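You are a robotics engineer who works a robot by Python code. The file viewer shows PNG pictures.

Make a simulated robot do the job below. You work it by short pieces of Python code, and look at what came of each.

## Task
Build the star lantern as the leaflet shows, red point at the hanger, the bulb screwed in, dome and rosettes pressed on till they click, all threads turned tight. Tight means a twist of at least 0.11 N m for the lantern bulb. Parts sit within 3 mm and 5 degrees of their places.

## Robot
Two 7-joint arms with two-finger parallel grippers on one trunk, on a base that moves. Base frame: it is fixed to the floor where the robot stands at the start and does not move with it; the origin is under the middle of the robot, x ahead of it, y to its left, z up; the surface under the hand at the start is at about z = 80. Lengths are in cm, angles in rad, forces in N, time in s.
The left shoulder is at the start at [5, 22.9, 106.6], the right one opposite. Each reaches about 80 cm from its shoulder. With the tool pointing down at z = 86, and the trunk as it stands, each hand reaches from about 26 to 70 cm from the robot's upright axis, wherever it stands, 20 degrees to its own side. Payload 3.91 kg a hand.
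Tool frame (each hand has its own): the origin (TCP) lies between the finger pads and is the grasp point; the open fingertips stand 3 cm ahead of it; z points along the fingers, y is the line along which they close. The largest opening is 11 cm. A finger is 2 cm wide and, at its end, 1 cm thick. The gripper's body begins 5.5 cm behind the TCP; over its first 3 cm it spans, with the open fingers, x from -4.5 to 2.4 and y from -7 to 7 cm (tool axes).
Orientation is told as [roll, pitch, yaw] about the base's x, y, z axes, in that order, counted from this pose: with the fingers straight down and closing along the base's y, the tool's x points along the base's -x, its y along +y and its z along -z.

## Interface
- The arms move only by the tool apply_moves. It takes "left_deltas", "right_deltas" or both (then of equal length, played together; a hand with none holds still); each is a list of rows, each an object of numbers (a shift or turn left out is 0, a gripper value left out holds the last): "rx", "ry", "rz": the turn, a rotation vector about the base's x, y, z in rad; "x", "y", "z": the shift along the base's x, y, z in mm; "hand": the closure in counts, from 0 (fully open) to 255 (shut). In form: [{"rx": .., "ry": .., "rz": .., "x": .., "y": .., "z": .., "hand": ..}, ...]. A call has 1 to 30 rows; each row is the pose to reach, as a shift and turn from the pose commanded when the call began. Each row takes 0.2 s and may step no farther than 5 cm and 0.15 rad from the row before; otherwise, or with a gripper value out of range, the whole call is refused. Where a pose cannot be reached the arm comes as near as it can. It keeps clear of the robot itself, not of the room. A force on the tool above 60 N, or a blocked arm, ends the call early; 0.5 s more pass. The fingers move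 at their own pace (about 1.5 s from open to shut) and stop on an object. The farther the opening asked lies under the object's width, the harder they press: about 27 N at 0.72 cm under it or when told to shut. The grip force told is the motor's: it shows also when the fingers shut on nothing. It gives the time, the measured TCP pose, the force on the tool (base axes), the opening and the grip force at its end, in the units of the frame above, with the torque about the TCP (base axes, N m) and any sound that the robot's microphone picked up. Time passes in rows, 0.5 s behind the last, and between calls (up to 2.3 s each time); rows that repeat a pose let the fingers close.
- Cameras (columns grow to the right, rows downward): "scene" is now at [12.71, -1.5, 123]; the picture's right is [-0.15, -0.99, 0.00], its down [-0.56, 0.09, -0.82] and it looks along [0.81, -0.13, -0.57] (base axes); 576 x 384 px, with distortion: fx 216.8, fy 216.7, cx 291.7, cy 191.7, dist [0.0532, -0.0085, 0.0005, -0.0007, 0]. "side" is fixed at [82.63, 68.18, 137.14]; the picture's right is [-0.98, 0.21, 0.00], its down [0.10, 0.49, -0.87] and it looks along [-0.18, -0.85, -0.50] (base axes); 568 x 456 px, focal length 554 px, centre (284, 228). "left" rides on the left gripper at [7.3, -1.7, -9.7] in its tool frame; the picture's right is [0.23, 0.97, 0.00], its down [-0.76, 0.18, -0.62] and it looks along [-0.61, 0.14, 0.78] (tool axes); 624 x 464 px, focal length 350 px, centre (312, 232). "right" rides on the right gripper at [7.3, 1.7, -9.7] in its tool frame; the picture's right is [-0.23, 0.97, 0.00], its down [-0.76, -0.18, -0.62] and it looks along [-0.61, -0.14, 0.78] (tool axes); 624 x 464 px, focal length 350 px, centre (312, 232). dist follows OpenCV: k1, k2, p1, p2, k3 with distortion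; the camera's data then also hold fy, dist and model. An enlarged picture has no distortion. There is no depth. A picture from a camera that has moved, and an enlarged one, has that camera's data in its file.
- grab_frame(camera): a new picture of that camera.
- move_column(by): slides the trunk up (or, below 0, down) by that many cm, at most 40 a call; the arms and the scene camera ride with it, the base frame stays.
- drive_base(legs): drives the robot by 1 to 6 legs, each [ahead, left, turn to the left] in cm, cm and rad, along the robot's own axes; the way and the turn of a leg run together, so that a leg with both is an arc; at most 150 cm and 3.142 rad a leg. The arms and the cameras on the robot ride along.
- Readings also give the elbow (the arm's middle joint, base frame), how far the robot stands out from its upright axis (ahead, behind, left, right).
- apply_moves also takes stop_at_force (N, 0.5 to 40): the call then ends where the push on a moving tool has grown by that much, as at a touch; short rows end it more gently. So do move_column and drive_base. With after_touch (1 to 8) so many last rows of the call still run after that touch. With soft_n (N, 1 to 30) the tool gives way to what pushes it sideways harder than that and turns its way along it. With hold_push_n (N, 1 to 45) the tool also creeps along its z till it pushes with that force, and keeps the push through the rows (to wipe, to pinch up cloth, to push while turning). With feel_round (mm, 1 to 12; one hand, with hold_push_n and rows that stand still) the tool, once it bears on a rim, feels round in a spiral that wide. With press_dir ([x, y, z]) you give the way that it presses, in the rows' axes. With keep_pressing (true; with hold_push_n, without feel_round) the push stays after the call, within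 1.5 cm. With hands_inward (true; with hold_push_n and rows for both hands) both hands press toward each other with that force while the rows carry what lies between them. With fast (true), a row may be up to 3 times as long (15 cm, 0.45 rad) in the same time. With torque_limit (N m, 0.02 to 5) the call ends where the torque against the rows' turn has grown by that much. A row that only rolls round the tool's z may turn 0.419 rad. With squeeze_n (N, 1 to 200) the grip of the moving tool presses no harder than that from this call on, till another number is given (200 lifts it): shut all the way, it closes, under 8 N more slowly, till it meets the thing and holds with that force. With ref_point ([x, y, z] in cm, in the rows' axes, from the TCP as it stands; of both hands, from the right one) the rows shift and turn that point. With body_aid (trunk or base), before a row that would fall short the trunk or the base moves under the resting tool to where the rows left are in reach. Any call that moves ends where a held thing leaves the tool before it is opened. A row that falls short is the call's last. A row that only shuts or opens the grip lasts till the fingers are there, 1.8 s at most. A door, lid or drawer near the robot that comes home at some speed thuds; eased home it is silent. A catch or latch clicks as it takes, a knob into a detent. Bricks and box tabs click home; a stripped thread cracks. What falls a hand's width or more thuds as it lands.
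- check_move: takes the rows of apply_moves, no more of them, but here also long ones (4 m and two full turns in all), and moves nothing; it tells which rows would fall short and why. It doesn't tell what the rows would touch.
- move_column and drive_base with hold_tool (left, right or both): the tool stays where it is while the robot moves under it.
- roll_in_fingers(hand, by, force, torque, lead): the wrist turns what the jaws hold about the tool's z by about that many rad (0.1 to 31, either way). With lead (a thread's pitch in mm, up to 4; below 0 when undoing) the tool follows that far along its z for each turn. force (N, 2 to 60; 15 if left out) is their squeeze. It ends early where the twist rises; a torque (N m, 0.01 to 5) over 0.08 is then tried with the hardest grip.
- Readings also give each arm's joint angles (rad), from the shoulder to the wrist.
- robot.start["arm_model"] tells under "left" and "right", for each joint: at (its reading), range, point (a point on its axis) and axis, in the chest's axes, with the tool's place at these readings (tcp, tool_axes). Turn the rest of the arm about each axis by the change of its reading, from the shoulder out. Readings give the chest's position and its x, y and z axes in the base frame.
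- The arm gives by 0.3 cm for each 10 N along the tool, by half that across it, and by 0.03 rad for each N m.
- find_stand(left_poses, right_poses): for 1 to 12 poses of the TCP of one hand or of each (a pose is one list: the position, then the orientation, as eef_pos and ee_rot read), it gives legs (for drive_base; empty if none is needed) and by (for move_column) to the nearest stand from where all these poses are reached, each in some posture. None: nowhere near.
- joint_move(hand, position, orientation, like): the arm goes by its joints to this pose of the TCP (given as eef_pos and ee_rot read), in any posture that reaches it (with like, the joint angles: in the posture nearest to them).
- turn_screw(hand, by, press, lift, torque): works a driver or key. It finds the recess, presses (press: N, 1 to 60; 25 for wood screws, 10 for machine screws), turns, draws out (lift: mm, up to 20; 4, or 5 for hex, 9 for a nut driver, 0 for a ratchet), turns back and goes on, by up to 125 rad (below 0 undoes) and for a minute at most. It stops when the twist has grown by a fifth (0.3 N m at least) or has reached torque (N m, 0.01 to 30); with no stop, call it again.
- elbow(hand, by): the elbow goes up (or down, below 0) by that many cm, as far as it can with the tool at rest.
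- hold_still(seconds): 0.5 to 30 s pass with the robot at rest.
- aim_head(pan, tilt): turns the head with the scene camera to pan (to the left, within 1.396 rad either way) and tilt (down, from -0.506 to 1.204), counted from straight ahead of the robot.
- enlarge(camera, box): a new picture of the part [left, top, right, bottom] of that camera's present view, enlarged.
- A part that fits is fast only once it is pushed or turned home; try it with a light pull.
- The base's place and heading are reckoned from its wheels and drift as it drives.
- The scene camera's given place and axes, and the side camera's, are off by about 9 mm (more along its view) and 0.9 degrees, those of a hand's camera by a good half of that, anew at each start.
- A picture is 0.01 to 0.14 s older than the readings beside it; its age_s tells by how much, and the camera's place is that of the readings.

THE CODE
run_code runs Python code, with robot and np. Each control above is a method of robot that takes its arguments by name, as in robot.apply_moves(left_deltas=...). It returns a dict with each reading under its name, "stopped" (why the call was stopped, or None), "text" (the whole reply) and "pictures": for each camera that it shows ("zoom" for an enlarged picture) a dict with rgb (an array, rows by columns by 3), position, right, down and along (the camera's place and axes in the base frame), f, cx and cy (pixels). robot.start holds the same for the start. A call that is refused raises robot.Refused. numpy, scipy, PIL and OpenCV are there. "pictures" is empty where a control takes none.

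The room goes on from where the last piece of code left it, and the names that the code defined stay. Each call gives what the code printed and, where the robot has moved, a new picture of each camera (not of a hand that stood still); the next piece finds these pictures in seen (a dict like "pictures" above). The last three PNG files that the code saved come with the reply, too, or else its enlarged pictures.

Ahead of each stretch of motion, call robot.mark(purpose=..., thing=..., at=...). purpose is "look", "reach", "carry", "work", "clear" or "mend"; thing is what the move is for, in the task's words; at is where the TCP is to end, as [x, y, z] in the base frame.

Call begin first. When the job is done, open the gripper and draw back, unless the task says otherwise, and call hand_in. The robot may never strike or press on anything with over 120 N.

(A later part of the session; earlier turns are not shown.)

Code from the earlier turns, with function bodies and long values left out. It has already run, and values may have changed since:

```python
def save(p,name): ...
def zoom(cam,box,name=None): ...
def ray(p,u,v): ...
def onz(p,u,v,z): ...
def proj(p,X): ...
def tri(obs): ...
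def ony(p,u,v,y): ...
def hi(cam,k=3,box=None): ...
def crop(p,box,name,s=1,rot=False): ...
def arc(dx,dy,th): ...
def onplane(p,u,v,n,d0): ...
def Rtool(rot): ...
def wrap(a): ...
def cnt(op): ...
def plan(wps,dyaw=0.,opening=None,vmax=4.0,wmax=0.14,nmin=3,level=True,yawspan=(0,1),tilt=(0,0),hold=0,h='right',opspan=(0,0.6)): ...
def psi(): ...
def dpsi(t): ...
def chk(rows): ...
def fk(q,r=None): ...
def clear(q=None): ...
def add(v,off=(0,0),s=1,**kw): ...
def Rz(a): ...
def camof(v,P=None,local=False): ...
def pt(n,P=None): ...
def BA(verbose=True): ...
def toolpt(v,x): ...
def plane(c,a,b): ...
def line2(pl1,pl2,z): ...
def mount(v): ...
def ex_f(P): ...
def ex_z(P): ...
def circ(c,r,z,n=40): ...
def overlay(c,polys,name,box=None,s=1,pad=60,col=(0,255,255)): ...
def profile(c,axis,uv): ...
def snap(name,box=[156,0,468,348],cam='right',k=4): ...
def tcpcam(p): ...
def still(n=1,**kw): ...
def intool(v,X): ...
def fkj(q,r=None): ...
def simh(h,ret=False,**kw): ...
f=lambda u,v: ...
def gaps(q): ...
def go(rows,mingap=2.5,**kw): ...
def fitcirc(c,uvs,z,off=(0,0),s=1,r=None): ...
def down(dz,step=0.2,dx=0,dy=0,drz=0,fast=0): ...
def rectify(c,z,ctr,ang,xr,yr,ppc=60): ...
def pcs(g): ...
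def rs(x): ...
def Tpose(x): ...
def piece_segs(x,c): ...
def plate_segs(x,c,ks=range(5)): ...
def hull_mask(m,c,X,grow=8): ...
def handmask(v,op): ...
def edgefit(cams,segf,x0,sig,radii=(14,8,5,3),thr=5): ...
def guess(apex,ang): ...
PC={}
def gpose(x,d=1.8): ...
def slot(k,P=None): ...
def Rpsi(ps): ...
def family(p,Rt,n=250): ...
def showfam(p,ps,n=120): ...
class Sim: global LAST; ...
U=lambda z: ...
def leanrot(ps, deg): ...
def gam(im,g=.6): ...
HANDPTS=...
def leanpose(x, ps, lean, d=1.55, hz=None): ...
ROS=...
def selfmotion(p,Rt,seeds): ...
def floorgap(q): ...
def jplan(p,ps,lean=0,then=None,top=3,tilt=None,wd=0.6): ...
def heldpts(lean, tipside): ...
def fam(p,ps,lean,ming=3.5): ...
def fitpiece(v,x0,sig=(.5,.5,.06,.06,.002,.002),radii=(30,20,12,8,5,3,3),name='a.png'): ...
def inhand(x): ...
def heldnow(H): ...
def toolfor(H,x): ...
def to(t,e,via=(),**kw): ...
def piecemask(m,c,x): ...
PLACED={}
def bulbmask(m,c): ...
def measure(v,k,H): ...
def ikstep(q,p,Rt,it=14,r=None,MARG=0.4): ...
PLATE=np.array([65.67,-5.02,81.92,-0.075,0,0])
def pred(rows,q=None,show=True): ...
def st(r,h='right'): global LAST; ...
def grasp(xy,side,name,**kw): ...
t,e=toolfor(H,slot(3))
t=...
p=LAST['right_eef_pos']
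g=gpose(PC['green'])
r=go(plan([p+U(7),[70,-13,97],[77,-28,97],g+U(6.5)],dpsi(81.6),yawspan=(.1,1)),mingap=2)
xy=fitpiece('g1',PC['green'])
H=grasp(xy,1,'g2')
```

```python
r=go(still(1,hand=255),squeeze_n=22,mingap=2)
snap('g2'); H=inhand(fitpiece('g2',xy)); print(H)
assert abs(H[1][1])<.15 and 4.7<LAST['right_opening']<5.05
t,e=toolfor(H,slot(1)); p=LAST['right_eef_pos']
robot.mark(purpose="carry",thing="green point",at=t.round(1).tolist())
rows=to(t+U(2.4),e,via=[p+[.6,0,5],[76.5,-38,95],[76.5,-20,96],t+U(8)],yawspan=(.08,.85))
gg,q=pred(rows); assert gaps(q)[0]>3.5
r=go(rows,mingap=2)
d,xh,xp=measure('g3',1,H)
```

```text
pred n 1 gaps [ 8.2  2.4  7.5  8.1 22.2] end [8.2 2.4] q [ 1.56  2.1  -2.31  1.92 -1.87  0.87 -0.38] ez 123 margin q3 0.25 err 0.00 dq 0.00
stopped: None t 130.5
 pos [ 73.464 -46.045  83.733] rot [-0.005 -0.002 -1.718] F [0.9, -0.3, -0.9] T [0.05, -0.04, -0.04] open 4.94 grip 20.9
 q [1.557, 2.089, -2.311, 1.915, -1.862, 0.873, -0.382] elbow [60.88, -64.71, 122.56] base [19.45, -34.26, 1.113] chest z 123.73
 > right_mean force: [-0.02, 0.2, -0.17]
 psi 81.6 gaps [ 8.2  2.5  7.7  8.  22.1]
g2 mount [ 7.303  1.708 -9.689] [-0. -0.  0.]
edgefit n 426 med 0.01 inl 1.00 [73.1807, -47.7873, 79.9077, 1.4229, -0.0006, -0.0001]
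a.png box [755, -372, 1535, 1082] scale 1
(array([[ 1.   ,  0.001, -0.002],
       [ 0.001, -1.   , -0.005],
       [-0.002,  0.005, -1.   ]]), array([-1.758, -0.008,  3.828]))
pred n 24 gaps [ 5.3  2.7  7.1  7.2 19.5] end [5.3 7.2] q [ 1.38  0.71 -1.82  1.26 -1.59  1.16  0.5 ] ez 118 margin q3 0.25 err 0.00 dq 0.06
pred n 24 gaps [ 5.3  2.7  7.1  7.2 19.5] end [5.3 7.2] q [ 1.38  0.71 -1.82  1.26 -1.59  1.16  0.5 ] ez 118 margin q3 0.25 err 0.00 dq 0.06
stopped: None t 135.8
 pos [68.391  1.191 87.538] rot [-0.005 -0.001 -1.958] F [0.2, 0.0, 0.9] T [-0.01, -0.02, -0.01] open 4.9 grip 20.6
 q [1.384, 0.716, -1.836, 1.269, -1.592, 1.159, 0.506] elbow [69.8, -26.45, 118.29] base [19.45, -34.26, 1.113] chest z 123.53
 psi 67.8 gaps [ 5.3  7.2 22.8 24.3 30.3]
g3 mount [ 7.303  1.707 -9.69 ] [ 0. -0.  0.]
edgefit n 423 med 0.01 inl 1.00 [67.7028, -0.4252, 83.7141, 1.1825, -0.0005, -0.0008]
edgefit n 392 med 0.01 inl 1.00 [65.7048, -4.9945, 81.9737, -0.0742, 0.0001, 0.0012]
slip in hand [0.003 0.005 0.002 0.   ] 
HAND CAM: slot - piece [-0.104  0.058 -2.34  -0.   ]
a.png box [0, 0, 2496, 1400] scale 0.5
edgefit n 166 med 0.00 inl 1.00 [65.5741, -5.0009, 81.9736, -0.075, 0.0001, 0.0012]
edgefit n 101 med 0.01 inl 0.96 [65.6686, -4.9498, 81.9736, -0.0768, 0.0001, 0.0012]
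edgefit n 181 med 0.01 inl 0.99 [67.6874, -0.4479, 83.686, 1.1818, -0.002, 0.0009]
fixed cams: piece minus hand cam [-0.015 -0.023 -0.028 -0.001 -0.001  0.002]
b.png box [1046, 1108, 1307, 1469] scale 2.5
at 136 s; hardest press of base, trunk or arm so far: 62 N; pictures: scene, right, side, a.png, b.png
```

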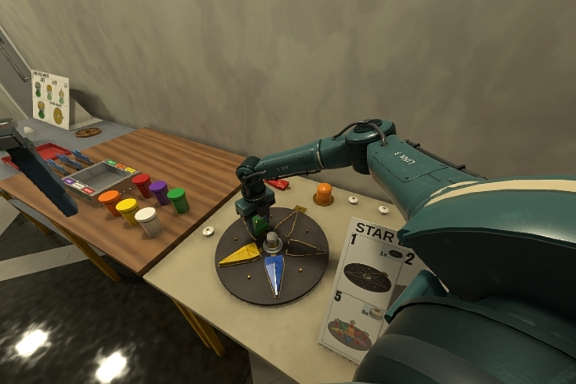

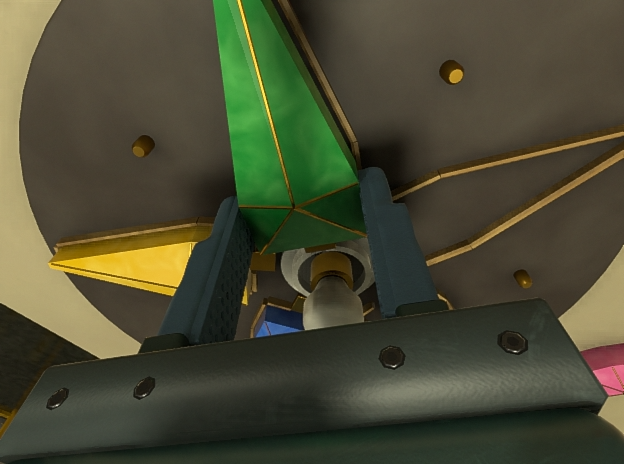

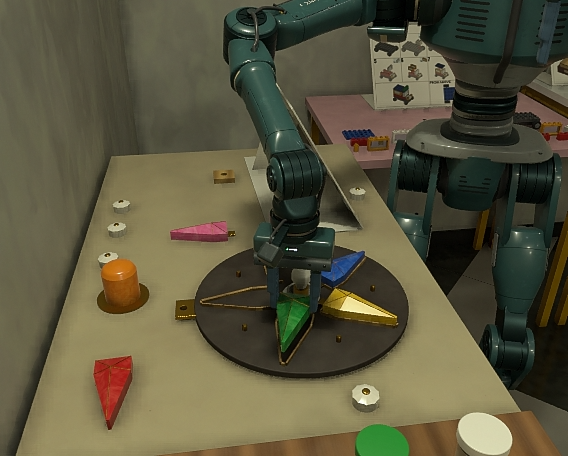

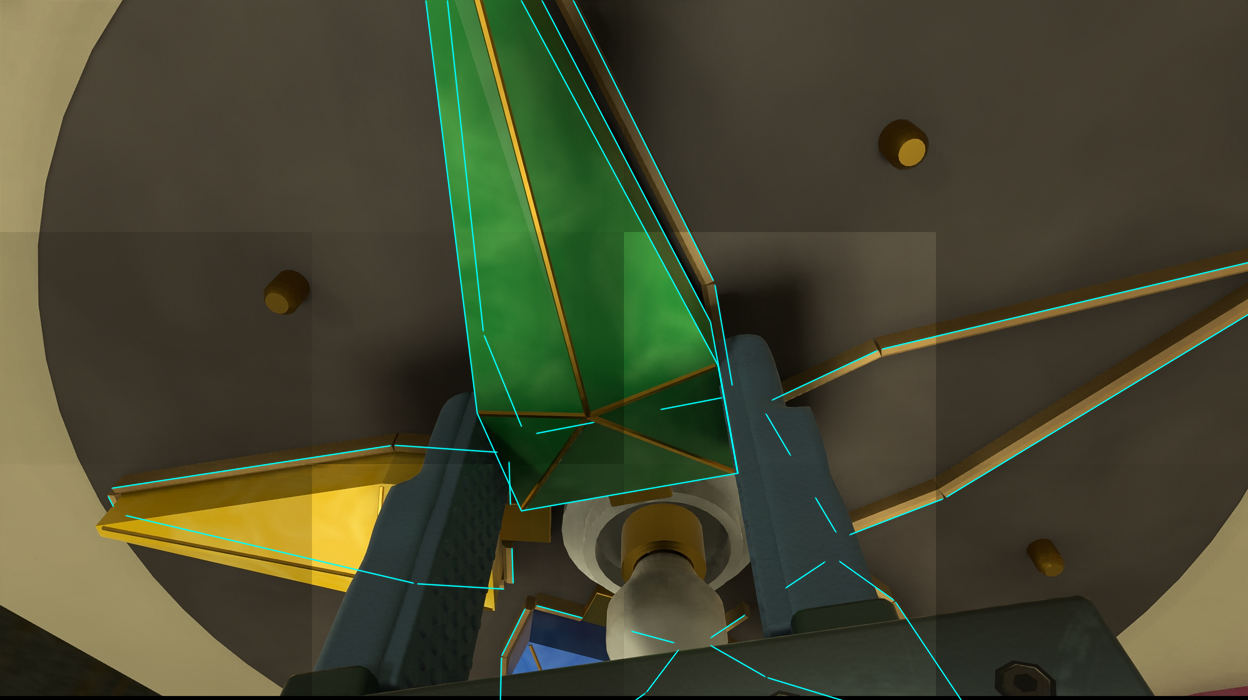

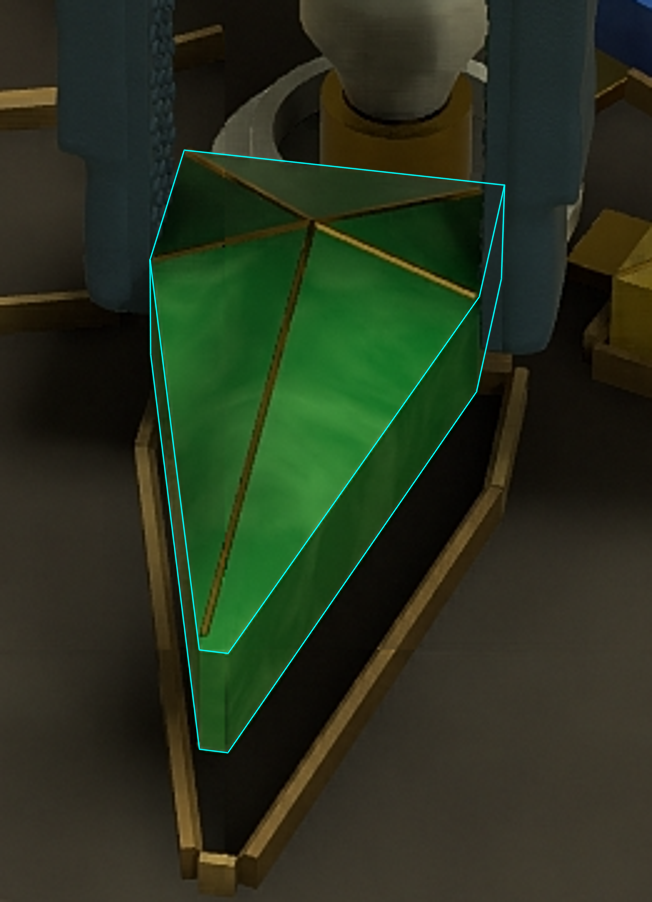

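```python
print('seat at',LAST['right_eef_pos'][2]+d[2])
r=go(down(-d[2]+0.25,0.18,dx=d[0],dy=d[1],drz=d[3],fast=1.3),stop_at_force=3.5,mingap=2)
d,xh,xp=measure('g4',1,H)
```

```text
seat at 85.19734843993433
pred n 11 gaps [ 4.1  6.  22.8 24.3 30.3] end [4.1 6. ] q [ 1.33  0.68 -1.84  1.21 -1.6   1.11  0.49] ez 117 margin q3 0.72 err 0.00 dq 0.00
stopped: None t 138.2
 pos [68.219  1.17  85.066] rot [-0.004  0.    -1.956] F [-0.9, -0.1, 3.2] T [-0.04, 0.09, 0.01] open 4.9 grip 21.1
 q [1.337, 0.686, -1.838, 1.216, -1.599, 1.119, 0.49] elbow [69.24, -25.77, 117.14] base [19.45, -34.26, 1.113] chest z 123.54
 psi 67.9 gaps [ 4.2  6.1 23.1 24.8 30.4]
g4 mount [ 7.303  1.706 -9.69 ] [ 0. -0. -0.]
edgefit n 415 med 0.03 inl 0.99 [67.5414, -0.4277, 81.2612, 1.1845, -0.0014, -0.0022]
edgefit n 348 med 0.01 inl 1.00 [65.6956, -5.0852, 81.8396, -0.0727, 0.0001, -0.0]
slip in hand [0.004 0.022 0.024 0.   ] 
HAND CAM: slot - piece [ 0.04  -0.027 -0.022 -0.001]
a.png box [0, 0, 2496, 1400] scale 0.5
edgefit n 129 med 0.03 inl 0.99 [65.5573, -5.1546, 81.8398, -0.0742, 0.0001, -0.0001]
edgefit n 85 med 0.03 inl 1.00 [65.7213, -4.9139, 81.8397, -0.0735, 0.0001, -0.0]
edgefit n 183 med 0.21 inl 0.98 [67.5124, -0.4307, 81.2473, 1.182, 0.0019, 0.0023]
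fixed cams: piece minus hand cam [-0.029 -0.003 -0.014 -0.003  0.003  0.004]
b.png box [1050, 1157, 1310, 1519] scale 2.5
at 138 s; hardest press of base, trunk or arm so far: 62 N; pictures: scene, right, side, a.png, b.png
```

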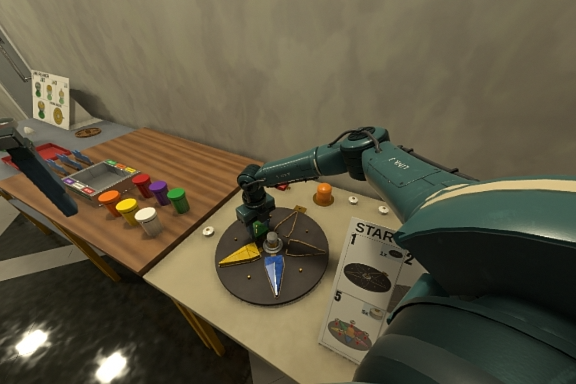

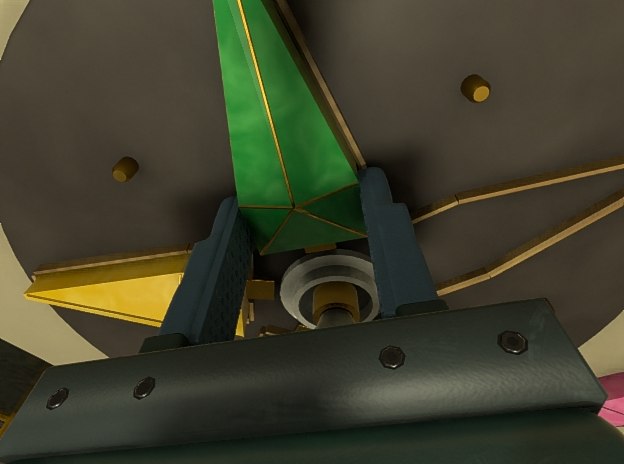

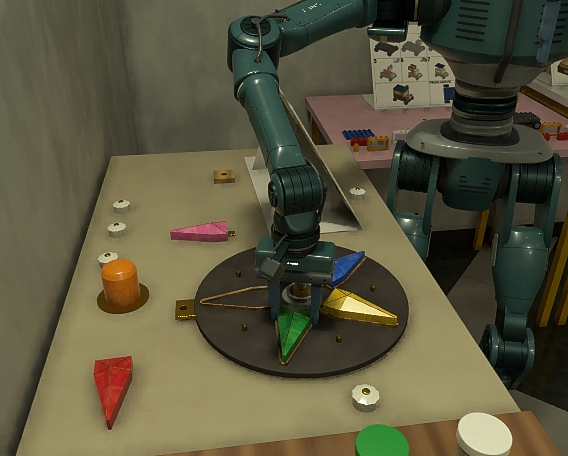

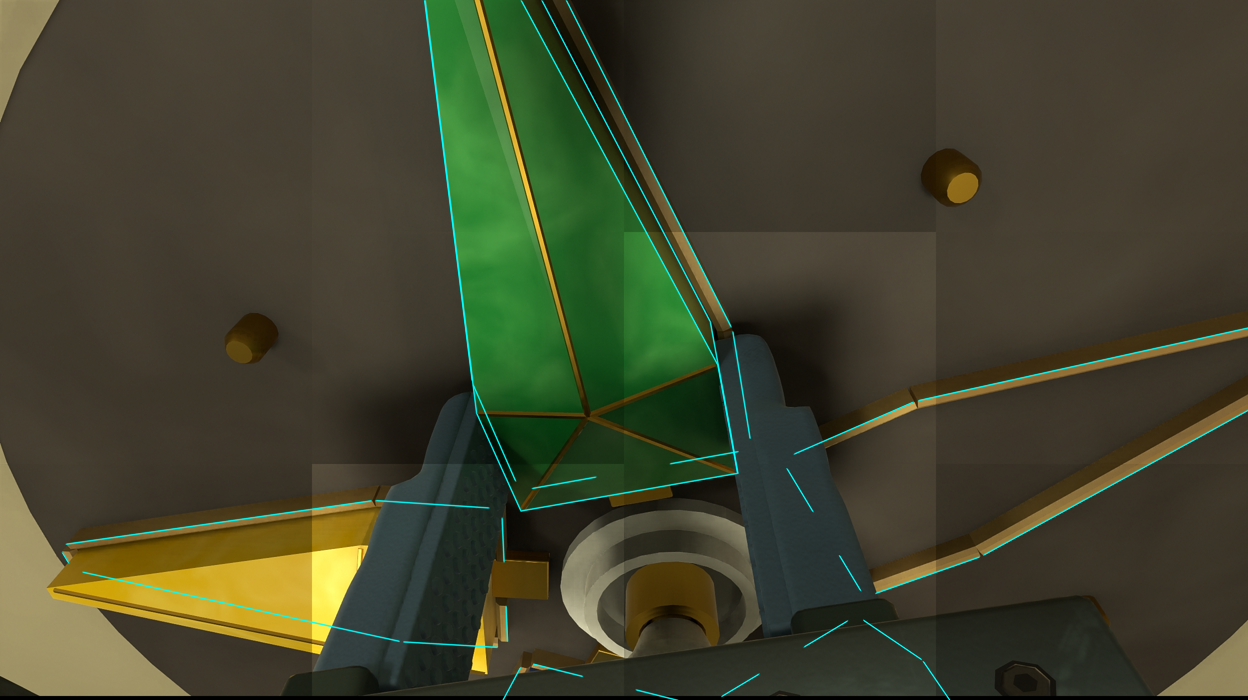

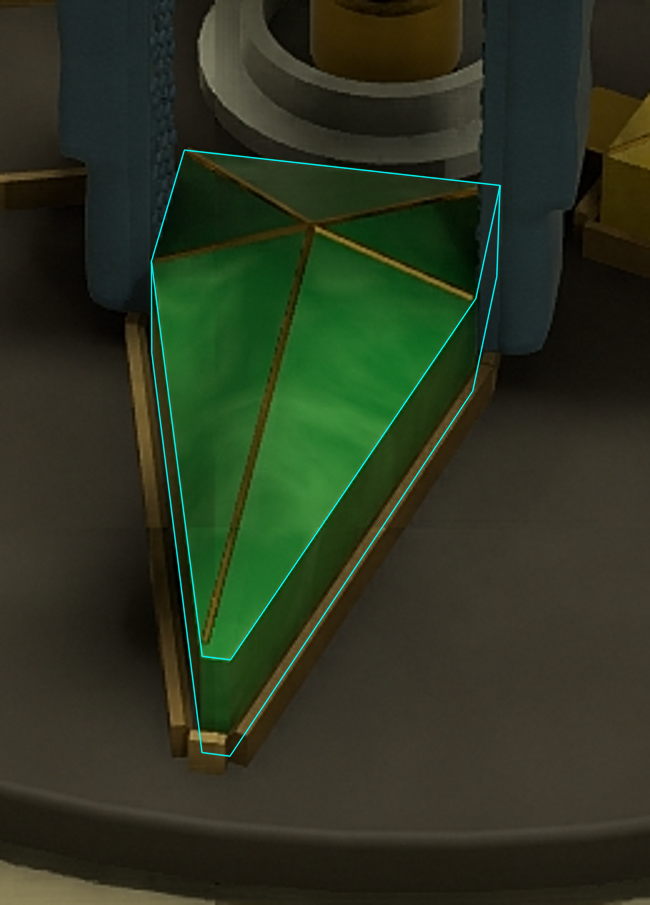

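```python
PLACED['green']=slot(1); p=LAST['right_eef_pos']
robot.mark(purpose="clear",thing="green point",at=(p+U(7)).round(1).tolist())
r=go(still(1,hand=cnt(6.8)),mingap=2)
assert r['right_opening']>6.2
g=gpose(PC['pink']); robot.mark(purpose="reach",thing="pink point",at=g.round(1).tolist())
r=go(plan([p+U(7),[77,-13,94.5],g+U(5)],dpsi(176.3),yawspan=(.12,1)),mingap=3)
snap('p1'); xy=fitpiece('p1',PC['pink']); print(PC['pink'])
with Sim() as S_:
    S_.go(plan([g+U(2.3),g],vmax=2)); t=gpose(slot(4)); S_.go(plan([g+U(4.5),t+[3,-5,7],t+U(2)],dpsi(104),yawspan=(.1,.9))); S_.go(down(2.2))
```

```text
pred n 1 gaps [ 4.2  6.1 23.1 24.8 30.4] end [4.2 6.1] q [ 1.34  0.69 -1.84  1.22 -1.6   1.12  0.49] ez 117 margin q3 0.73 err 0.00 dq 0.00
stopped: None t 139.0
 pos [68.103  1.191 84.988] rot [-0.004 -0.002 -1.958] F [-0.2, 0.0, -0.7] T [-0.02, 0.0, 0.01] open 6.79 grip 0.0
 q [1.333, 0.686, -1.838, 1.215, -1.6, 1.117, 0.49] elbow [68.78, -25.93, 117.2] base [19.45, -34.26, 1.113] chest z 123.53
 > right_mean force: [-0.1, 0.15, 1.03]
 psi 67.8 gaps [ 4.1  6.  23.  24.7 30.4]
pred n 19 gaps [ 4.2  6.1  9.3  7.8 20.9] end [8.8 8.4] q [ 1.42  1.68 -1.97  1.87 -1.74  1.04 -1.72] ez 123 margin q3 0.60 err 0.00 dq 0.09
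stopped: None t 143.3
 pos [ 76.838 -29.836  88.817] rot [ 0.005 -0.002 -0.062] F [0.0, 0.3, -0.6] T [0.02, 0.01, 0.02] open 6.79 grip 0.1
 q [1.389, 1.681, -1.93, 1.881, -1.733, 1.047, -1.723] elbow [69.39, -54.88, 122.99] base [19.45, -34.26, 1.113] chest z 123.29
 psi 176.4 gaps [ 8.6  8.5  9.4  8.1 22.3]
p1 mount [ 7.303  1.707 -9.691] [ 0. -0.  0.]
edgefit n 292 med 0.01 inl 1.00 [75.0724, -29.7112, 79.9771, -0.0625, 0.0, -0.0003]
a.png box [940, 357, 1483, 1181] scale 1
[ 74.865 -29.836  79.902  -0.064   0.      0.   ]
 pred n 4 gaps [ 8.1  7.7  9.3  8.2 22.3] end [8.1 7.7] q [ 1.32  1.58 -2.02  1.79 -1.75  0.88 -1.69] ez 122 margin q3 0.54 err 0.00 dq 0.03
 pred n 15 gaps [ 6.4  4.3  6.3  6.  22.2] end [6.4 4.3] q [ 1.37  1.11 -1.87  1.79 -1.78  1.12  0.04] ez 120 margin q3 0.54 err 0.00 dq 0.10
 pred n 11 gaps [ 5.8  3.8 10.3 11.1 30.5] end [5.8 3.8] q [ 1.32  1.08 -1.89  1.74 -1.8   1.07  0.04] ez 119 margin q3 0.68 err 0.00 dq 0.00
at 143 s; hardest press of base, trunk or arm so far: 62 N; pictures: scene, right, side, a.png
```

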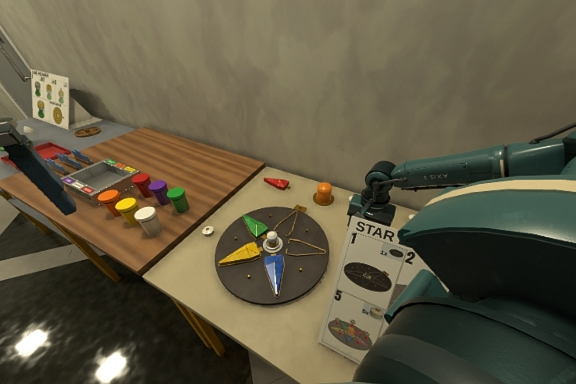

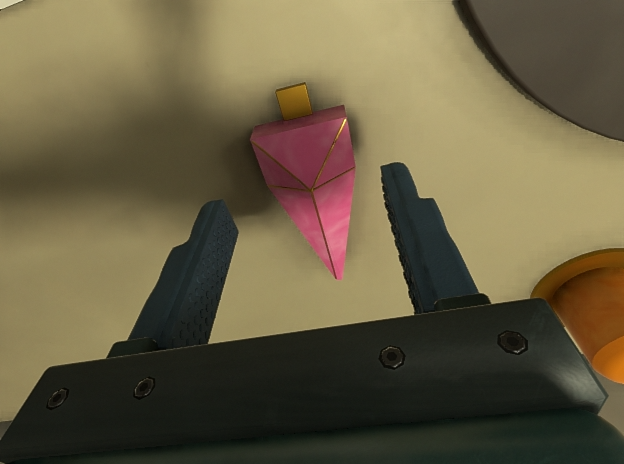

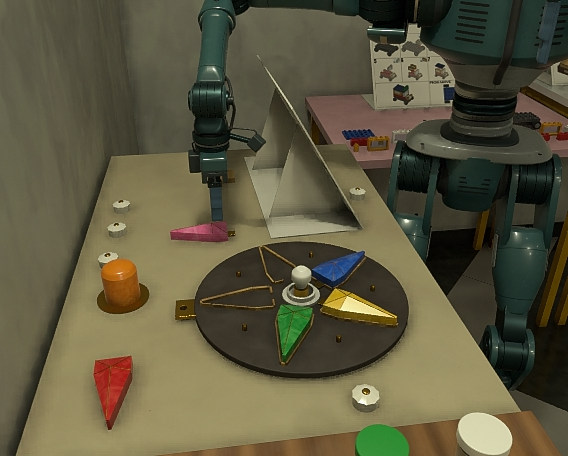

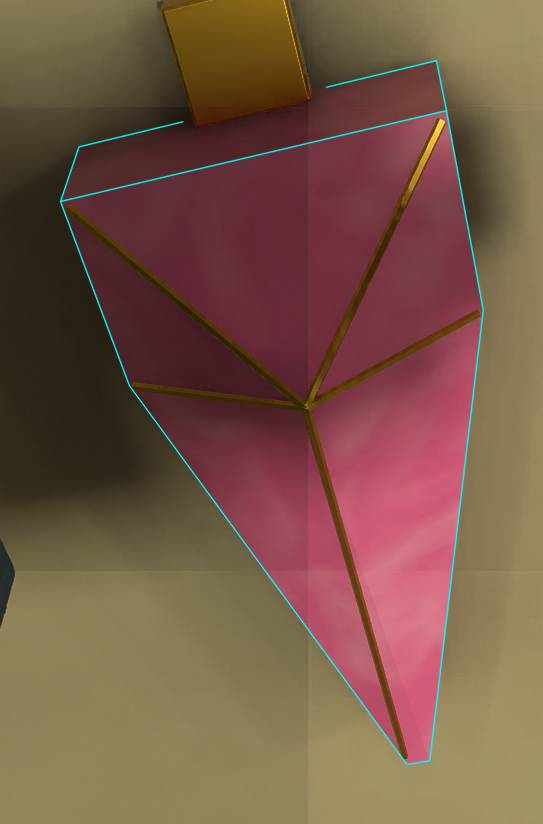

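```python
H=grasp(xy,-1,'p2'); print(H)
assert abs(H[1][1])<.15 and 4.7<LAST['right_opening']<5.05
t,e=toolfor(H,slot(4)); p=LAST['right_eef_pos']
robot.mark(purpose="carry",thing="pink point",at=t.round(1).tolist())
r=go(to(t+U(1.8),e,via=[p+U(4.5),t+[3,-5,6]],yawspan=(.1,.9)),mingap=3)
d,xh,xp=measure('p3',4,H)
```

```text
pred n 4 gaps [ 8.   7.9  9.4  8.3 22.3] end [8.  7.9] q [ 1.32  1.57 -2.02  1.78 -1.75  0.88 -1.69] ez 122 margin q3 0.54 err 0.00 dq 0.03
stopped: None t 144.5
 pos [ 76.734 -29.719  83.683] rot [-0.004  0.003 -0.065] F [0.7, 0.1, 0.2] T [0.01, -0.05, 0.0] open 6.79 grip 0.1
 q [1.299, 1.571, -2.0, 1.778, -1.74, 0.89, -1.696] elbow [70.8, -52.21, 121.81] base [19.45, -34.26, 1.113] chest z 123.29
 psi 176.3 gaps [ 8.   7.9 10.3  8.8 22.3]
pred n 1 gaps [ 8.   7.9 10.3  8.8 22.3] end [8.  7.9] q [ 1.3   1.57 -2.    1.78 -1.74  0.89 -1.7 ] ez 122 margin q3 0.57 err 0.00 dq 0.00
stopped: None t 145.5
 pos [ 76.748 -29.668  83.675] rot [-0.003  0.003 -0.065] F [-0.2, -0.3, -0.9] T [-0.01, 0.01, -0.02] open 4.89 grip 20.2
 q [1.297, 1.571, -2.0, 1.778, -1.74, 0.89, -1.696] elbow [70.8, -52.21, 121.81] base [19.45, -34.26, 1.113] chest z 123.29
 > right_mean force: [-0.13, -0.08, -0.04]
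 psi 176.3 gaps [ 8.   7.9 10.3  8.7 22.3]
p2 mount [ 7.304  1.707 -9.69 ] [-0.  0.  0.]
edgefit n 224 med 0.01 inl 1.00 [74.9129, -29.566, 79.8013, -0.0676, 0.0001, -0.0002]
a.png box [867, 515, 1524, 1431] scale 1
[ 76.869 -29.824  83.827]
(array([[-1.   , -0.003,  0.003],
       [-0.003,  1.   , -0.003],
       [-0.003, -0.003, -1.   ]]), array([ 1.827, -0.004,  3.879]))
pred n 15 gaps [ 6.3  4.3  6.4  6.3 21.9] end [6.3 4.3] q [ 1.35  1.11 -1.86  1.79 -1.78  1.12  0.03] ez 119 margin q3 0.57 err 0.00 dq 0.10
stopped: None t 148.8
 pos [ 67.296 -11.891  87.171] rot [-0.     0.004 -1.327] F [0.7, -0.4, -0.1] T [0.05, 0.01, 0.02] open 4.89 grip 20.1
 q [1.401, 1.108, -1.927, 1.787, -1.772, 1.093, 0.04] elbow [73.15, -38.01, 120.22] base [19.45, -34.26, 1.113] chest z 123.36
 psi 104.0 gaps [ 6.8  4.3  9.9 10.7 30.3]
p3 mount [ 7.303  1.707 -9.69 ] [-0.  0. -0.]
edgefit n 242 med 0.01 inl 1.00 [66.8448, -10.1034, 83.2991, -1.3295, 0.0032, 0.0011]
edgefit n 275 med 0.04 inl 1.00 [65.5714, -5.0106, 81.9344, -0.0754, 0.0, -0.0001]
slip in hand [-0.001  0.    -0.     0.   ] 
HAND CAM: slot - piece [-0.091  0.235 -1.965 -0.003]
a.png box [0, 0, 2496, 1400] scale 0.5
edgefit n 123 med 0.01 inl 1.00 [65.5736, -5.0471, 81.9343, -0.0743, 0.0, -0.0001]
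edgefit n 44 med 0.28 inl 1.00 [65.8717, -4.9677, 81.9345, -0.069, -0.0, -0.0001]
edgefit n 129 med 0.06 inl 0.99 [66.8226, -10.1384, 83.2268, -1.3376, 0.002, 0.0073]
fixed cams: piece minus hand cam [-0.022 -0.035 -0.072 -0.008 -0.001  0.006]
b.png box [977, 865, 1260, 1155] scale 2.5
at 149 s; hardest press of base, trunk or arm so far: 62 N; pictures: scene, right, side, a.png, b.png
```

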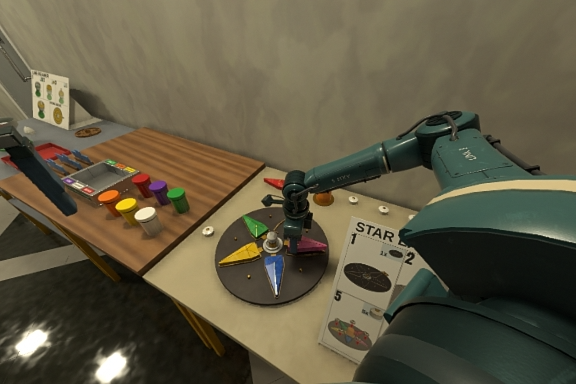

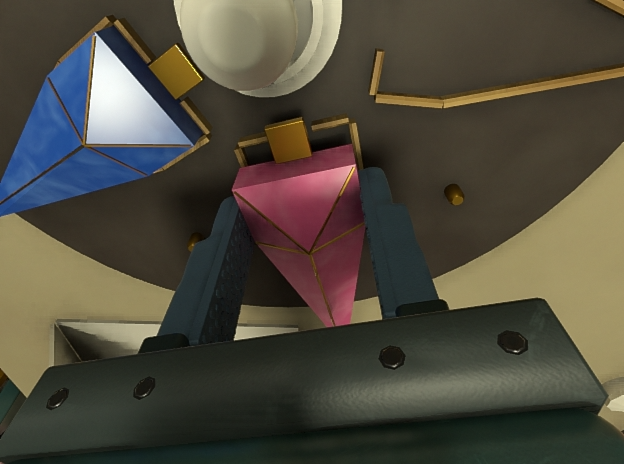

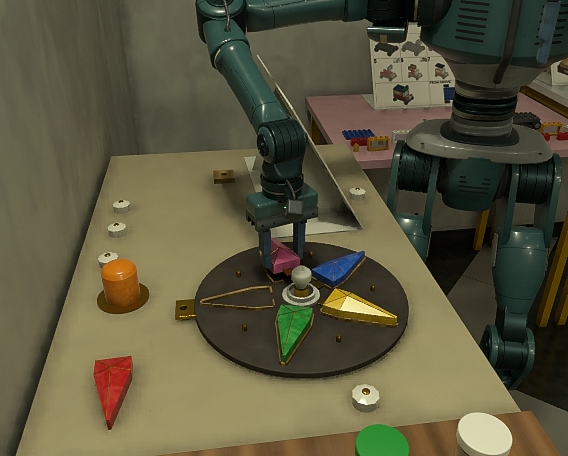

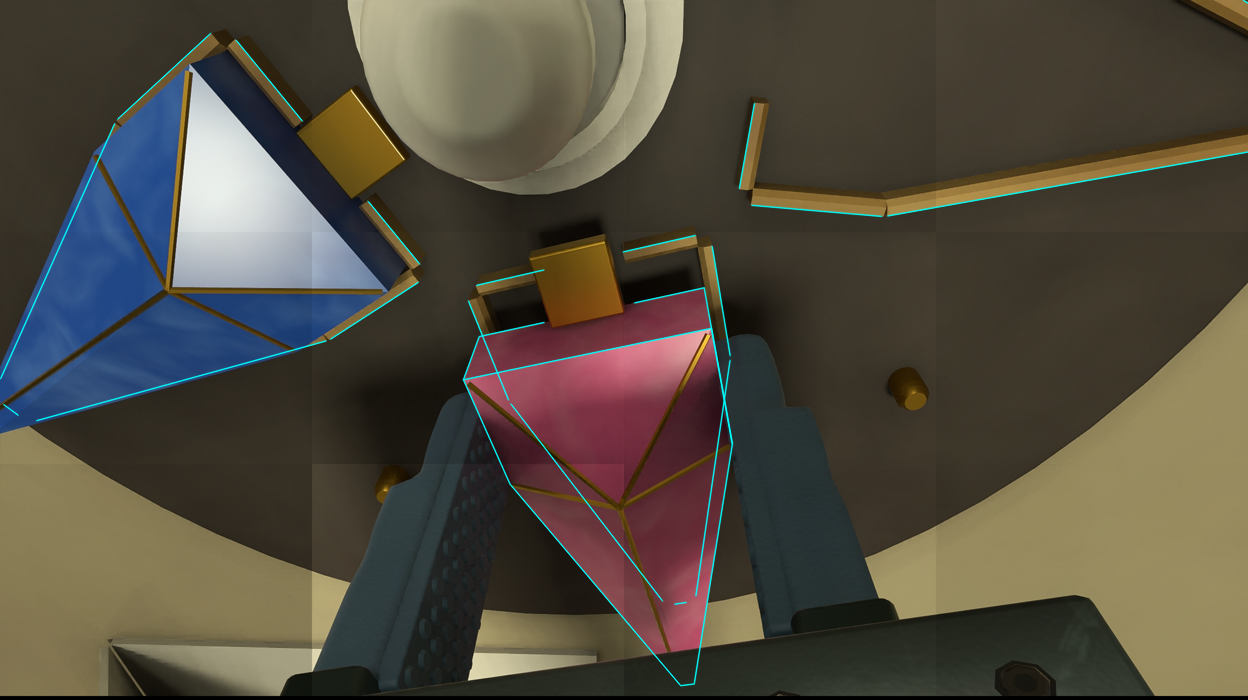

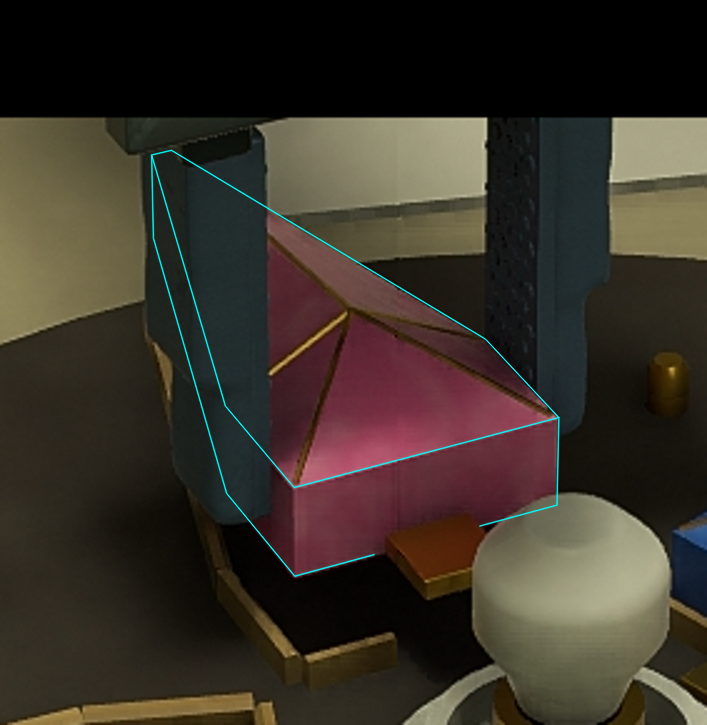

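```python
print('seat at',LAST['right_eef_pos'][2]+d[2])
r=go(down(-d[2]+0.25,0.18,dx=d[0],dy=d[1]*.9,drz=d[3],fast=1.0),stop_at_force=3.5,mingap=2)
d,xh,xp=measure('p4',4,H)
```

```text
seat at 85.20616568643001
pred n 9 gaps [ 6.2  3.8 10.  10.8 30.4] end [6.2 3.8] q [ 1.36  1.07 -1.94  1.74 -1.79  1.04  0.05] ez 119 margin q3 0.63 err 0.00 dq 0.01
stopped: stopped in row 9 (right hand): the force on the tool changed by as much as was asked; the commanded pose now lies on the row's line, as far along as the tool got t 151.3
 pos [ 67.441 -11.657  85.162] rot [ 0.001  0.002 -1.333] F [0.3, 0.5, 1.3] T [-0.02, -0.01, -0.01] open 4.89 grip 19.9
 q [1.36, 1.075, -1.93, 1.744, -1.787, 1.052, 0.051] elbow [72.99, -37.09, 119.27] base [19.45, -34.26, 1.113] chest z 123.35
 psi 103.6 gaps [ 6.2  3.9 10.5 11.3 30.5]
p4 mount [ 7.303  1.707 -9.691] [-0.  0.  0.]
edgefit n 199 med 0.01 inl 0.99 [67.0116, -9.8709, 81.2866, -1.3367, 0.0045, -0.0008]
edgefit n 289 med 0.05 inl 1.00 [65.818, -5.0617, 81.8479, -0.075, -0.0, -0.0017]
slip in hand [ 0.002  0.002  0.    -0.   ] 
HAND CAM: slot - piece [-0.009 -0.049 -0.039  0.005]
a.png box [0, 0, 2496, 1400] scale 0.5
edgefit n 100 med 0.01 inl 1.00 [65.558, -5.1324, 81.848, -0.074, -0.0, -0.0017]
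edgefit n 16 med 0.45 inl 1.00 [65.7738, -5.2005, 81.8478, -0.0803, -0.0, -0.0017]
edgefit n 116 med 0.35 inl 0.98 [67.0079, -9.7449, 81.3487, -1.3404, 0.0043, 0.003]
fixed cams: piece minus hand cam [-0.004  0.126  0.062 -0.004 -0.     0.004]
b.png box [982, 903, 1263, 1196] scale 2.5
at 151 s; hardest press of base, trunk or arm so far: 62 N; pictures: scene, right, side, a.png, b.png
```

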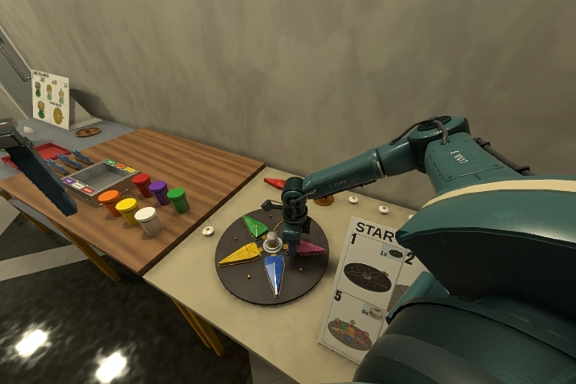

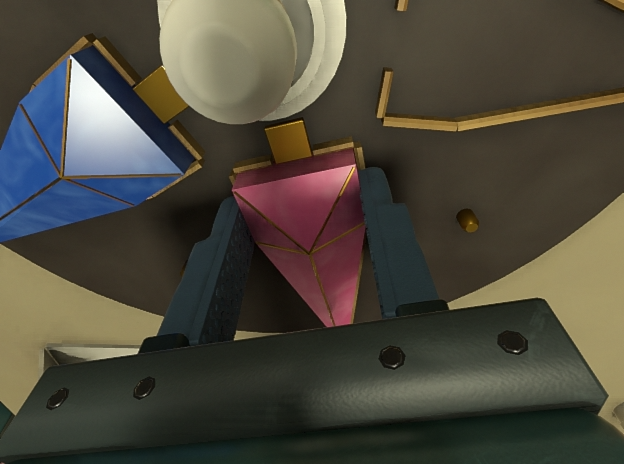

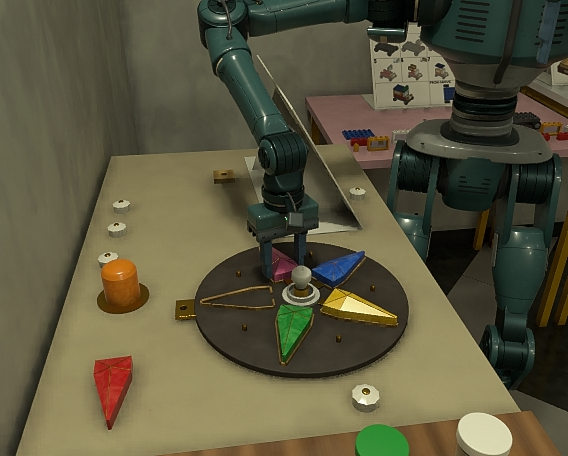

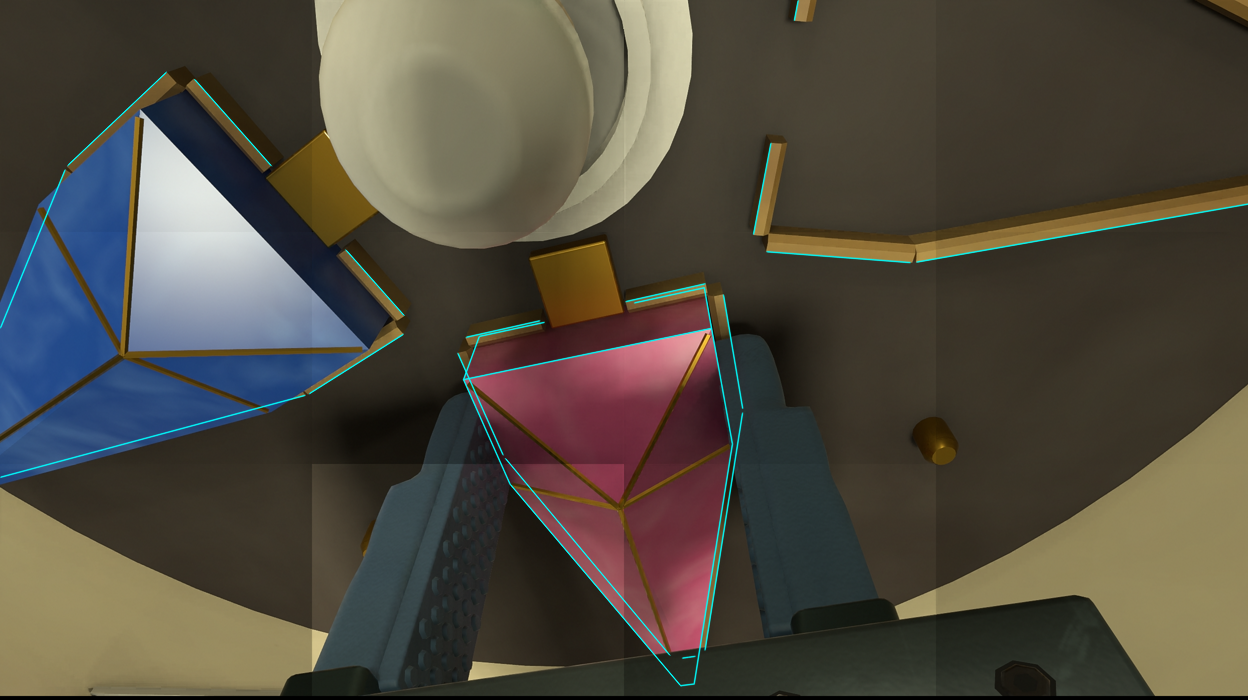

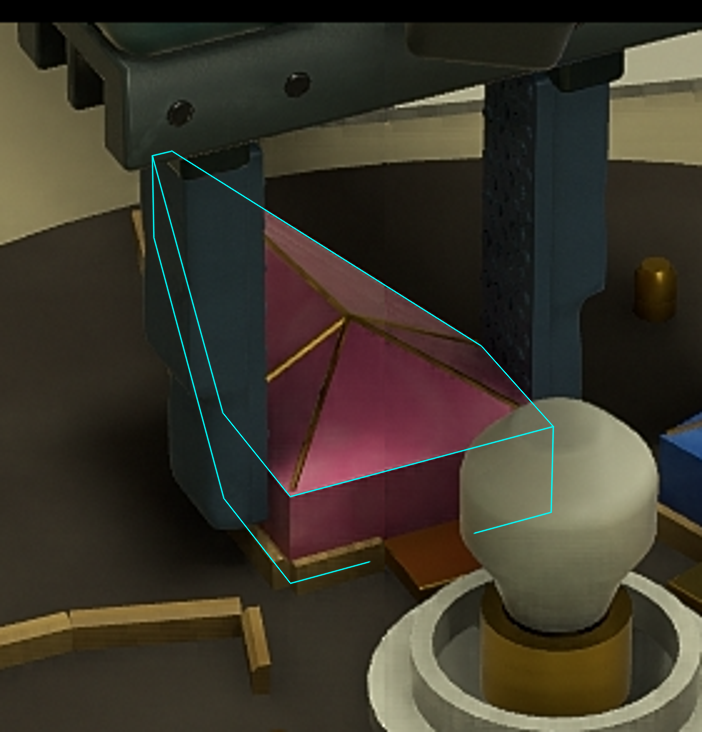

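```python
PLACED['pink']=slot(4)
cd=camof('side_dome'); c1=camof('r1')
fl=fitcirc(cd,[(80,315),(328,272),(170,369),(100,350),(260,348),(300,237),(105,268)],80.3); print('flange',fl)
fl=fitcirc(c1,[(607,655),(685,589),(806,690),(750,761),(770,618),(625,608)],80.3); print('flange',fl)
DOME=fl[0][:2]
for uv in [(100,190),(268,165),(120,300),(286,280),(130,140),(245,128)]: print(uv,profile(cd,DOME,uv))
print(tri([(c1,656,765),(cd,181,138)]))
cf=camof('side_far')
for uv in [(44,317),(111,312),(47,335),(112,332),(76,302)]: print(uv,profile(cf,ROS['far2'],uv))
cb=camof('side_b3'); so=np.array([65.687,-4.902])
for uv in [(128,325),(438,325),(163,295),(404,295),(165,325)]: print(uv,profile(cb,so,uv))
def tippose(xyz,ps,lean):
    Rt=Rtool([0,np.radians(lean),np.radians(ps-180)]); return np.array(xyz,float)-3*Rt[:,2]
def rosgrip(c,z0,ps,lean):
    # pads' middle passes through the rosette's axis 0.9 cm over its foot; lowest finger corner 0.25 over it
    Rt=Rtool([0,np.radians(lean),np.radians(ps-180)]); hz=.25+np.sin(np.radians(abs(lean)))
    return np.array([c[0],c[1],z0+.9])+Rt[:,2]*((.9-hz)/np.cos(np.radians(lean))-3)
def peg(j,P=None):
    P=PLATE if P is None else P; a=P[3]+np.radians(36+72*j); return np.array([P[0]+12.18*np.cos(a),P[1]+12.18*np.sin(a),P[2]-.6])
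def fam(p,ps,lean,ming=3.5):
    Rt=Rtool([0,np.radians(lean),np.radians(ps-180)])
    seeds=[np.array([a,b,c,1.5,-1.4,.9,d]) for a,b,c in ((1.5,.8,-2),(.7,2,-1.7),(-.4,2.1,-.3)) for d in (-2.7,0,2.7)]
    F=[q for q in selfmotion(np.array(p),Rt,seeds) if gaps(q)[:2].min()>ming and q[5]>0 and q[2]<1.5]; F.sort(key=lambda q:(round(q[6]/6),q[2])); last=None
    print('pose',np.round(p,1),ps,lean)
    for q in F:
        if last is None or np.abs(q-last).max()>.5: print('  ',q.round(2),fkj(q)[3][3].round(0),gaps(q).round(1)); last=q
with Sim(-3,(0.6,19)):
    fam(leanpose(PC['red'],89,15),89,15); fam(tippose([*DOME,82.5],90,0),90,0)
    fam(rosgrip(ROS['far3'],80,-25,22),-25,22); fam(rosgrip(ROS['rosr'],80,-90,0),-90,0); fam(rosgrip(peg(3),81.3,60,0),60,0)
```

```text
flange (array([ 94.556, -12.642,   4.27 ]), np.float64(0.10263554279669407))
flange (array([ 94.504, -12.588,   4.306]), np.float64(0.11881115730127689))
(100, 190) (np.float64(2.83), np.float64(85.48))
(268, 165) (np.float64(2.79), np.float64(85.23))
(120, 300) (np.float64(2.9), np.float64(80.81))
(286, 280) (np.float64(2.78), np.float64(80.25))
(130, 140) (np.float64(1.57), np.float64(87.21))
(245, 128) (np.float64(2.22), np.float64(86.88))
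(array([ 94.505, -12.434,  87.108]), [0.13761098701111396, 0.13761098701110822])
(44, 317) (np.float64(1.8), np.float64(81.63))
(111, 312) (np.float64(1.84), np.float64(81.27))
(47, 335) (np.float64(1.81), np.float64(80.45))
(112, 332) (np.float64(1.71), np.float64(79.97))
(76, 302) (np.float64(0.05), np.float64(82.24))
(128, 325) (np.float64(3.04), np.float64(81.88))
(438, 325) (np.float64(3.11), np.float64(82.06))
(163, 295) (np.float64(2.35), np.float64(82.6))
(404, 295) (np.float64(2.42), np.float64(82.74))
(165, 325) (np.float64(2.31), np.float64(81.86))
pose [95.1  4.8 83.9] 89 15
   [ 1.49  0.92 -2.47  0.65 -0.46  0.87 -1.11] [ 73. -14. 117.] [ 7.9 13.9 37.  39.1  4. ]
   [ 1.31  1.   -1.94  0.65 -0.92  0.95 -0.98] [ 73. -16. 115.] [ 5.9 11.5 37.  39.1  4. ]
   [ 1.08  1.01 -1.37  0.65 -1.33  1.06 -0.92] [ 72. -17. 112.] [ 4.   9.4 37.  39.1  4. ]
   [ 0.74  0.72  0.07  0.65 -2.46  1.42 -1.05] [ 69. -14. 104.] [ 3.7  9.1 37.  39.1  4. ]
pose [ 94.5 -12.6  85.5] 90 0
   [ 1.79  1.34 -2.52  1.05 -1.1   0.98 -0.92] [ 73. -27. 121.] [ 6.2 11.9 29.9 29.9  3.5]
   [ 1.38  1.41 -1.94  1.05 -1.3   1.07 -0.87] [ 73. -28. 118.] [ 4.7 10.  29.9 29.9  3.5]
   [-1.15  1.97  0.1   1.05 -0.69  0.83 -1.07] [ 74. -23. 124.] [ 8.6 14.8 29.9 29.9  3.5]
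pose [ 95.1 -44.7  83.4] -25 22
   [ 1.6   1.96 -2.34  1.11 -1.55  0.62  0.83] [ 64. -43. 119.] [ 4.5  5.3 22.3 23.7  3.1]
   [ 1.09  1.82 -2.2   1.11 -1.11  0.41  0.72] [ 67. -40. 122.] [ 7.4  9.1 22.3 23.7  3.1]
   [ 0.5   1.76 -1.86  1.11 -0.62  0.3   0.45] [ 69. -37. 124.] [ 8.1 10.9 22.3 23.7  3.1]
   [-0.05  1.75 -1.48  1.11 -0.12  0.26  0.1 ] [ 71. -34. 124.] [ 8.3 11.8 22.3 23.7  3.1]
   [-0.56  1.77 -1.14  1.11  0.41  0.27 -0.28] [ 72. -32. 124.] [ 8.1 12.3 22.3 23.7  3.1]
   [-1.08  1.85 -0.88  1.11  0.99  0.37 -0.64] [ 73. -28. 123.] [ 7.4 12.5 22.3 23.7  3.1]
pose [ 43.9 -40.5  83.2] -90 0
pose [ 61.  -16.3  84.6] 60 0
   [-0.66  2.08 -0.55  2.42 -2.55  0.51  1.56] [ 72. -24. 130.] [12.1  3.7  4.7  6.4 35.9]
at 151 s; hardest press of base, trunk or arm so far: 62 N; pictures: none, as the robot has not moved
```

```python
DOME=np.array([94.5,-12.55])
for dz in (0,):
  with Sim() as S_:
    p=LAST['right_eef_pos']; S_.go(plan([p+U(9)]))
    LAST['chest position']=LAST['chest position']+[0.6,21,dz]; S_.setq(LAST['right_joint angles']); print(gaps(LAST['right_joint angles']))
    ln=18; tl=leanrot(0,ln); g=leanpose(PC['red'],89,ln); S_.go(plan([g+U(6)],dpsi(89),tilt=tl),'red'); S_.go(plan([g],tilt=tl,vmax=2))
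    t=leanpose(slot(0),-4.3,ln); S_.go(plan([g+U(5),t+[4,3,8],t+U(2)],dpsi(-4.3),tilt=tl),'slot'); S_.go(down(2.2)); print(fkj(LAST['right_joint angles'])[0]+HANDPTS@fkj(LAST['right_joint angles'])[1].T @np.eye(3) if 0 else '')
    g=tippose([*DOME,82.5],90,0); S_.go(plan([t+U(7),g+[-6,2,9],g+U(7)],dpsi(90)),'dome'); S_.go(plan([g],vmax=2))
    t=np.array([65.67,-5.02,87.2]); S_.go(plan([g+U(6),t+[6,-1,9],t+U(6)]),'over'); S_.go(plan([t],vmax=1))
    g=rosgrip(ROS['rosl'],80,90,0); S_.go(plan([t+U(7),g+U(5)]),'rosl'); S_.go(plan([g],vmax=2))
    t=rosgrip(peg(1),81.3,90,0); S_.go(plan([g+U(5),t+U(5),t]),'peg1')
    fam(rosgrip(ROS['rosr'],80,180,0),180,0,2);fam(rosgrip(ROS['rosr'],80,180,0)+U(8),180,0,2); fam(rosgrip(ROS['rosr'],80,0,15),0,15,2)
```

```text
pred n 4 gaps [ 6.4  4.  10.1 10.1 30.5] end [8.3 7.2] q [ 1.53  1.17 -1.86  1.89 -1.69  1.27  0.04] ez 122 margin q4 0.63 err 0.00 dq 0.04
[10.133 15.065 30.68  30.658 31.28 ]
red pred n 10 gaps [ 8.2 12.7 30.2 30.4  3.9] end [ 8.2 12.7] q [ 1.29  1.17 -1.74  0.85 -1.09  0.97 -0.92] ez 119 margin q4 0.63 err 0.00 dq 0.09
 pred n 6 gaps [ 7.4 11.7 36.  37.   3.9] end [ 7.4 11.7] q [ 1.12  1.04 -1.71  0.64 -0.96  0.9  -1.07] ez 116 margin q4 0.61 err 0.00 dq 0.03
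slot pred n 15 gaps [ 7.4  7.4 16.3 16.1  4. ] end [7.9 7.4] q [ 1.39  1.51 -2.08  2.17 -2.33  1.17  2.12] ez 122 margin q4 0.33 err 0.00 dq 0.17
 pred n 11 gaps [ 7.6  7.3 16.4 16.2 28.2] end [7.6 7.3] q [ 1.35  1.46 -2.11  2.12 -2.37  1.11  2.17] ez 121 margin q4 0.35 err 0.00 dq 0.00

dome pred n 15 gaps [ 7.6  7.  14.9 15.   3.5] end [ 8.3 12.6] q [ 1.49  1.51 -1.91  1.14 -1.39  1.19 -0.86] ez 122 margin q4 0.26 err 0.00 dq 0.15
 pred n 6 gaps [ 7.4 11.7 29.8 28.1  3.5] end [ 7.4 11.7] q [ 1.31  1.39 -2.    1.   -1.2   0.98 -0.95] ez 121 margin q3 0.57 err 0.00 dq 0.03
over pred n 16 gaps [ 7.5  8.3 16.2 16.6  3.5] end [8.5 8.3] q [ 1.48  1.64 -1.93  2.28 -1.87  1.23  0.24] ez 123 margin q4 0.23 err 0.00 dq 0.08
 pred n 10 gaps [ 8.   7.4 16.2 16.7 32.8] end [8.  7.4] q [ 1.38  1.53 -2.04  2.18 -1.99  1.05  0.31] ez 122 margin q4 0.23 err 0.00 dq 0.01
rosl pred n 15 gaps [ 8.   7.4 16.2 16.7 32.8] end [12.6 18.4] q [ 1.41  0.82 -1.86  1.65 -1.72  1.17  0.42] ez 119 margin q4 0.22 err 0.00 dq 0.07
 pred n 4 gaps [12.2 17.9 38.5 39.2 37.8] end [12.2 17.9] q [ 1.32  0.77 -1.89  1.55 -1.77  1.08  0.41] ez 117 margin q3 0.67 err 0.00 dq 0.02
peg1 pred n 11 gaps [ 8.9 13.4 27.8 28.4 36.5] end [ 8.9 13.4] q [ 1.34  1.09 -1.97  1.93 -1.92  1.06  0.5 ] ez 119 margin q4 0.50 err 0.00 dq 0.07
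pose [ 43.9 -40.5  83.2] 180 0
pose [ 43.9 -40.5  91.2] 180 0
pose [ 43.2 -40.5  83.4] 0 15
at 151 s; hardest press of base, trunk or arm so far: 62 N; pictures: none, as the robot has not moved
```

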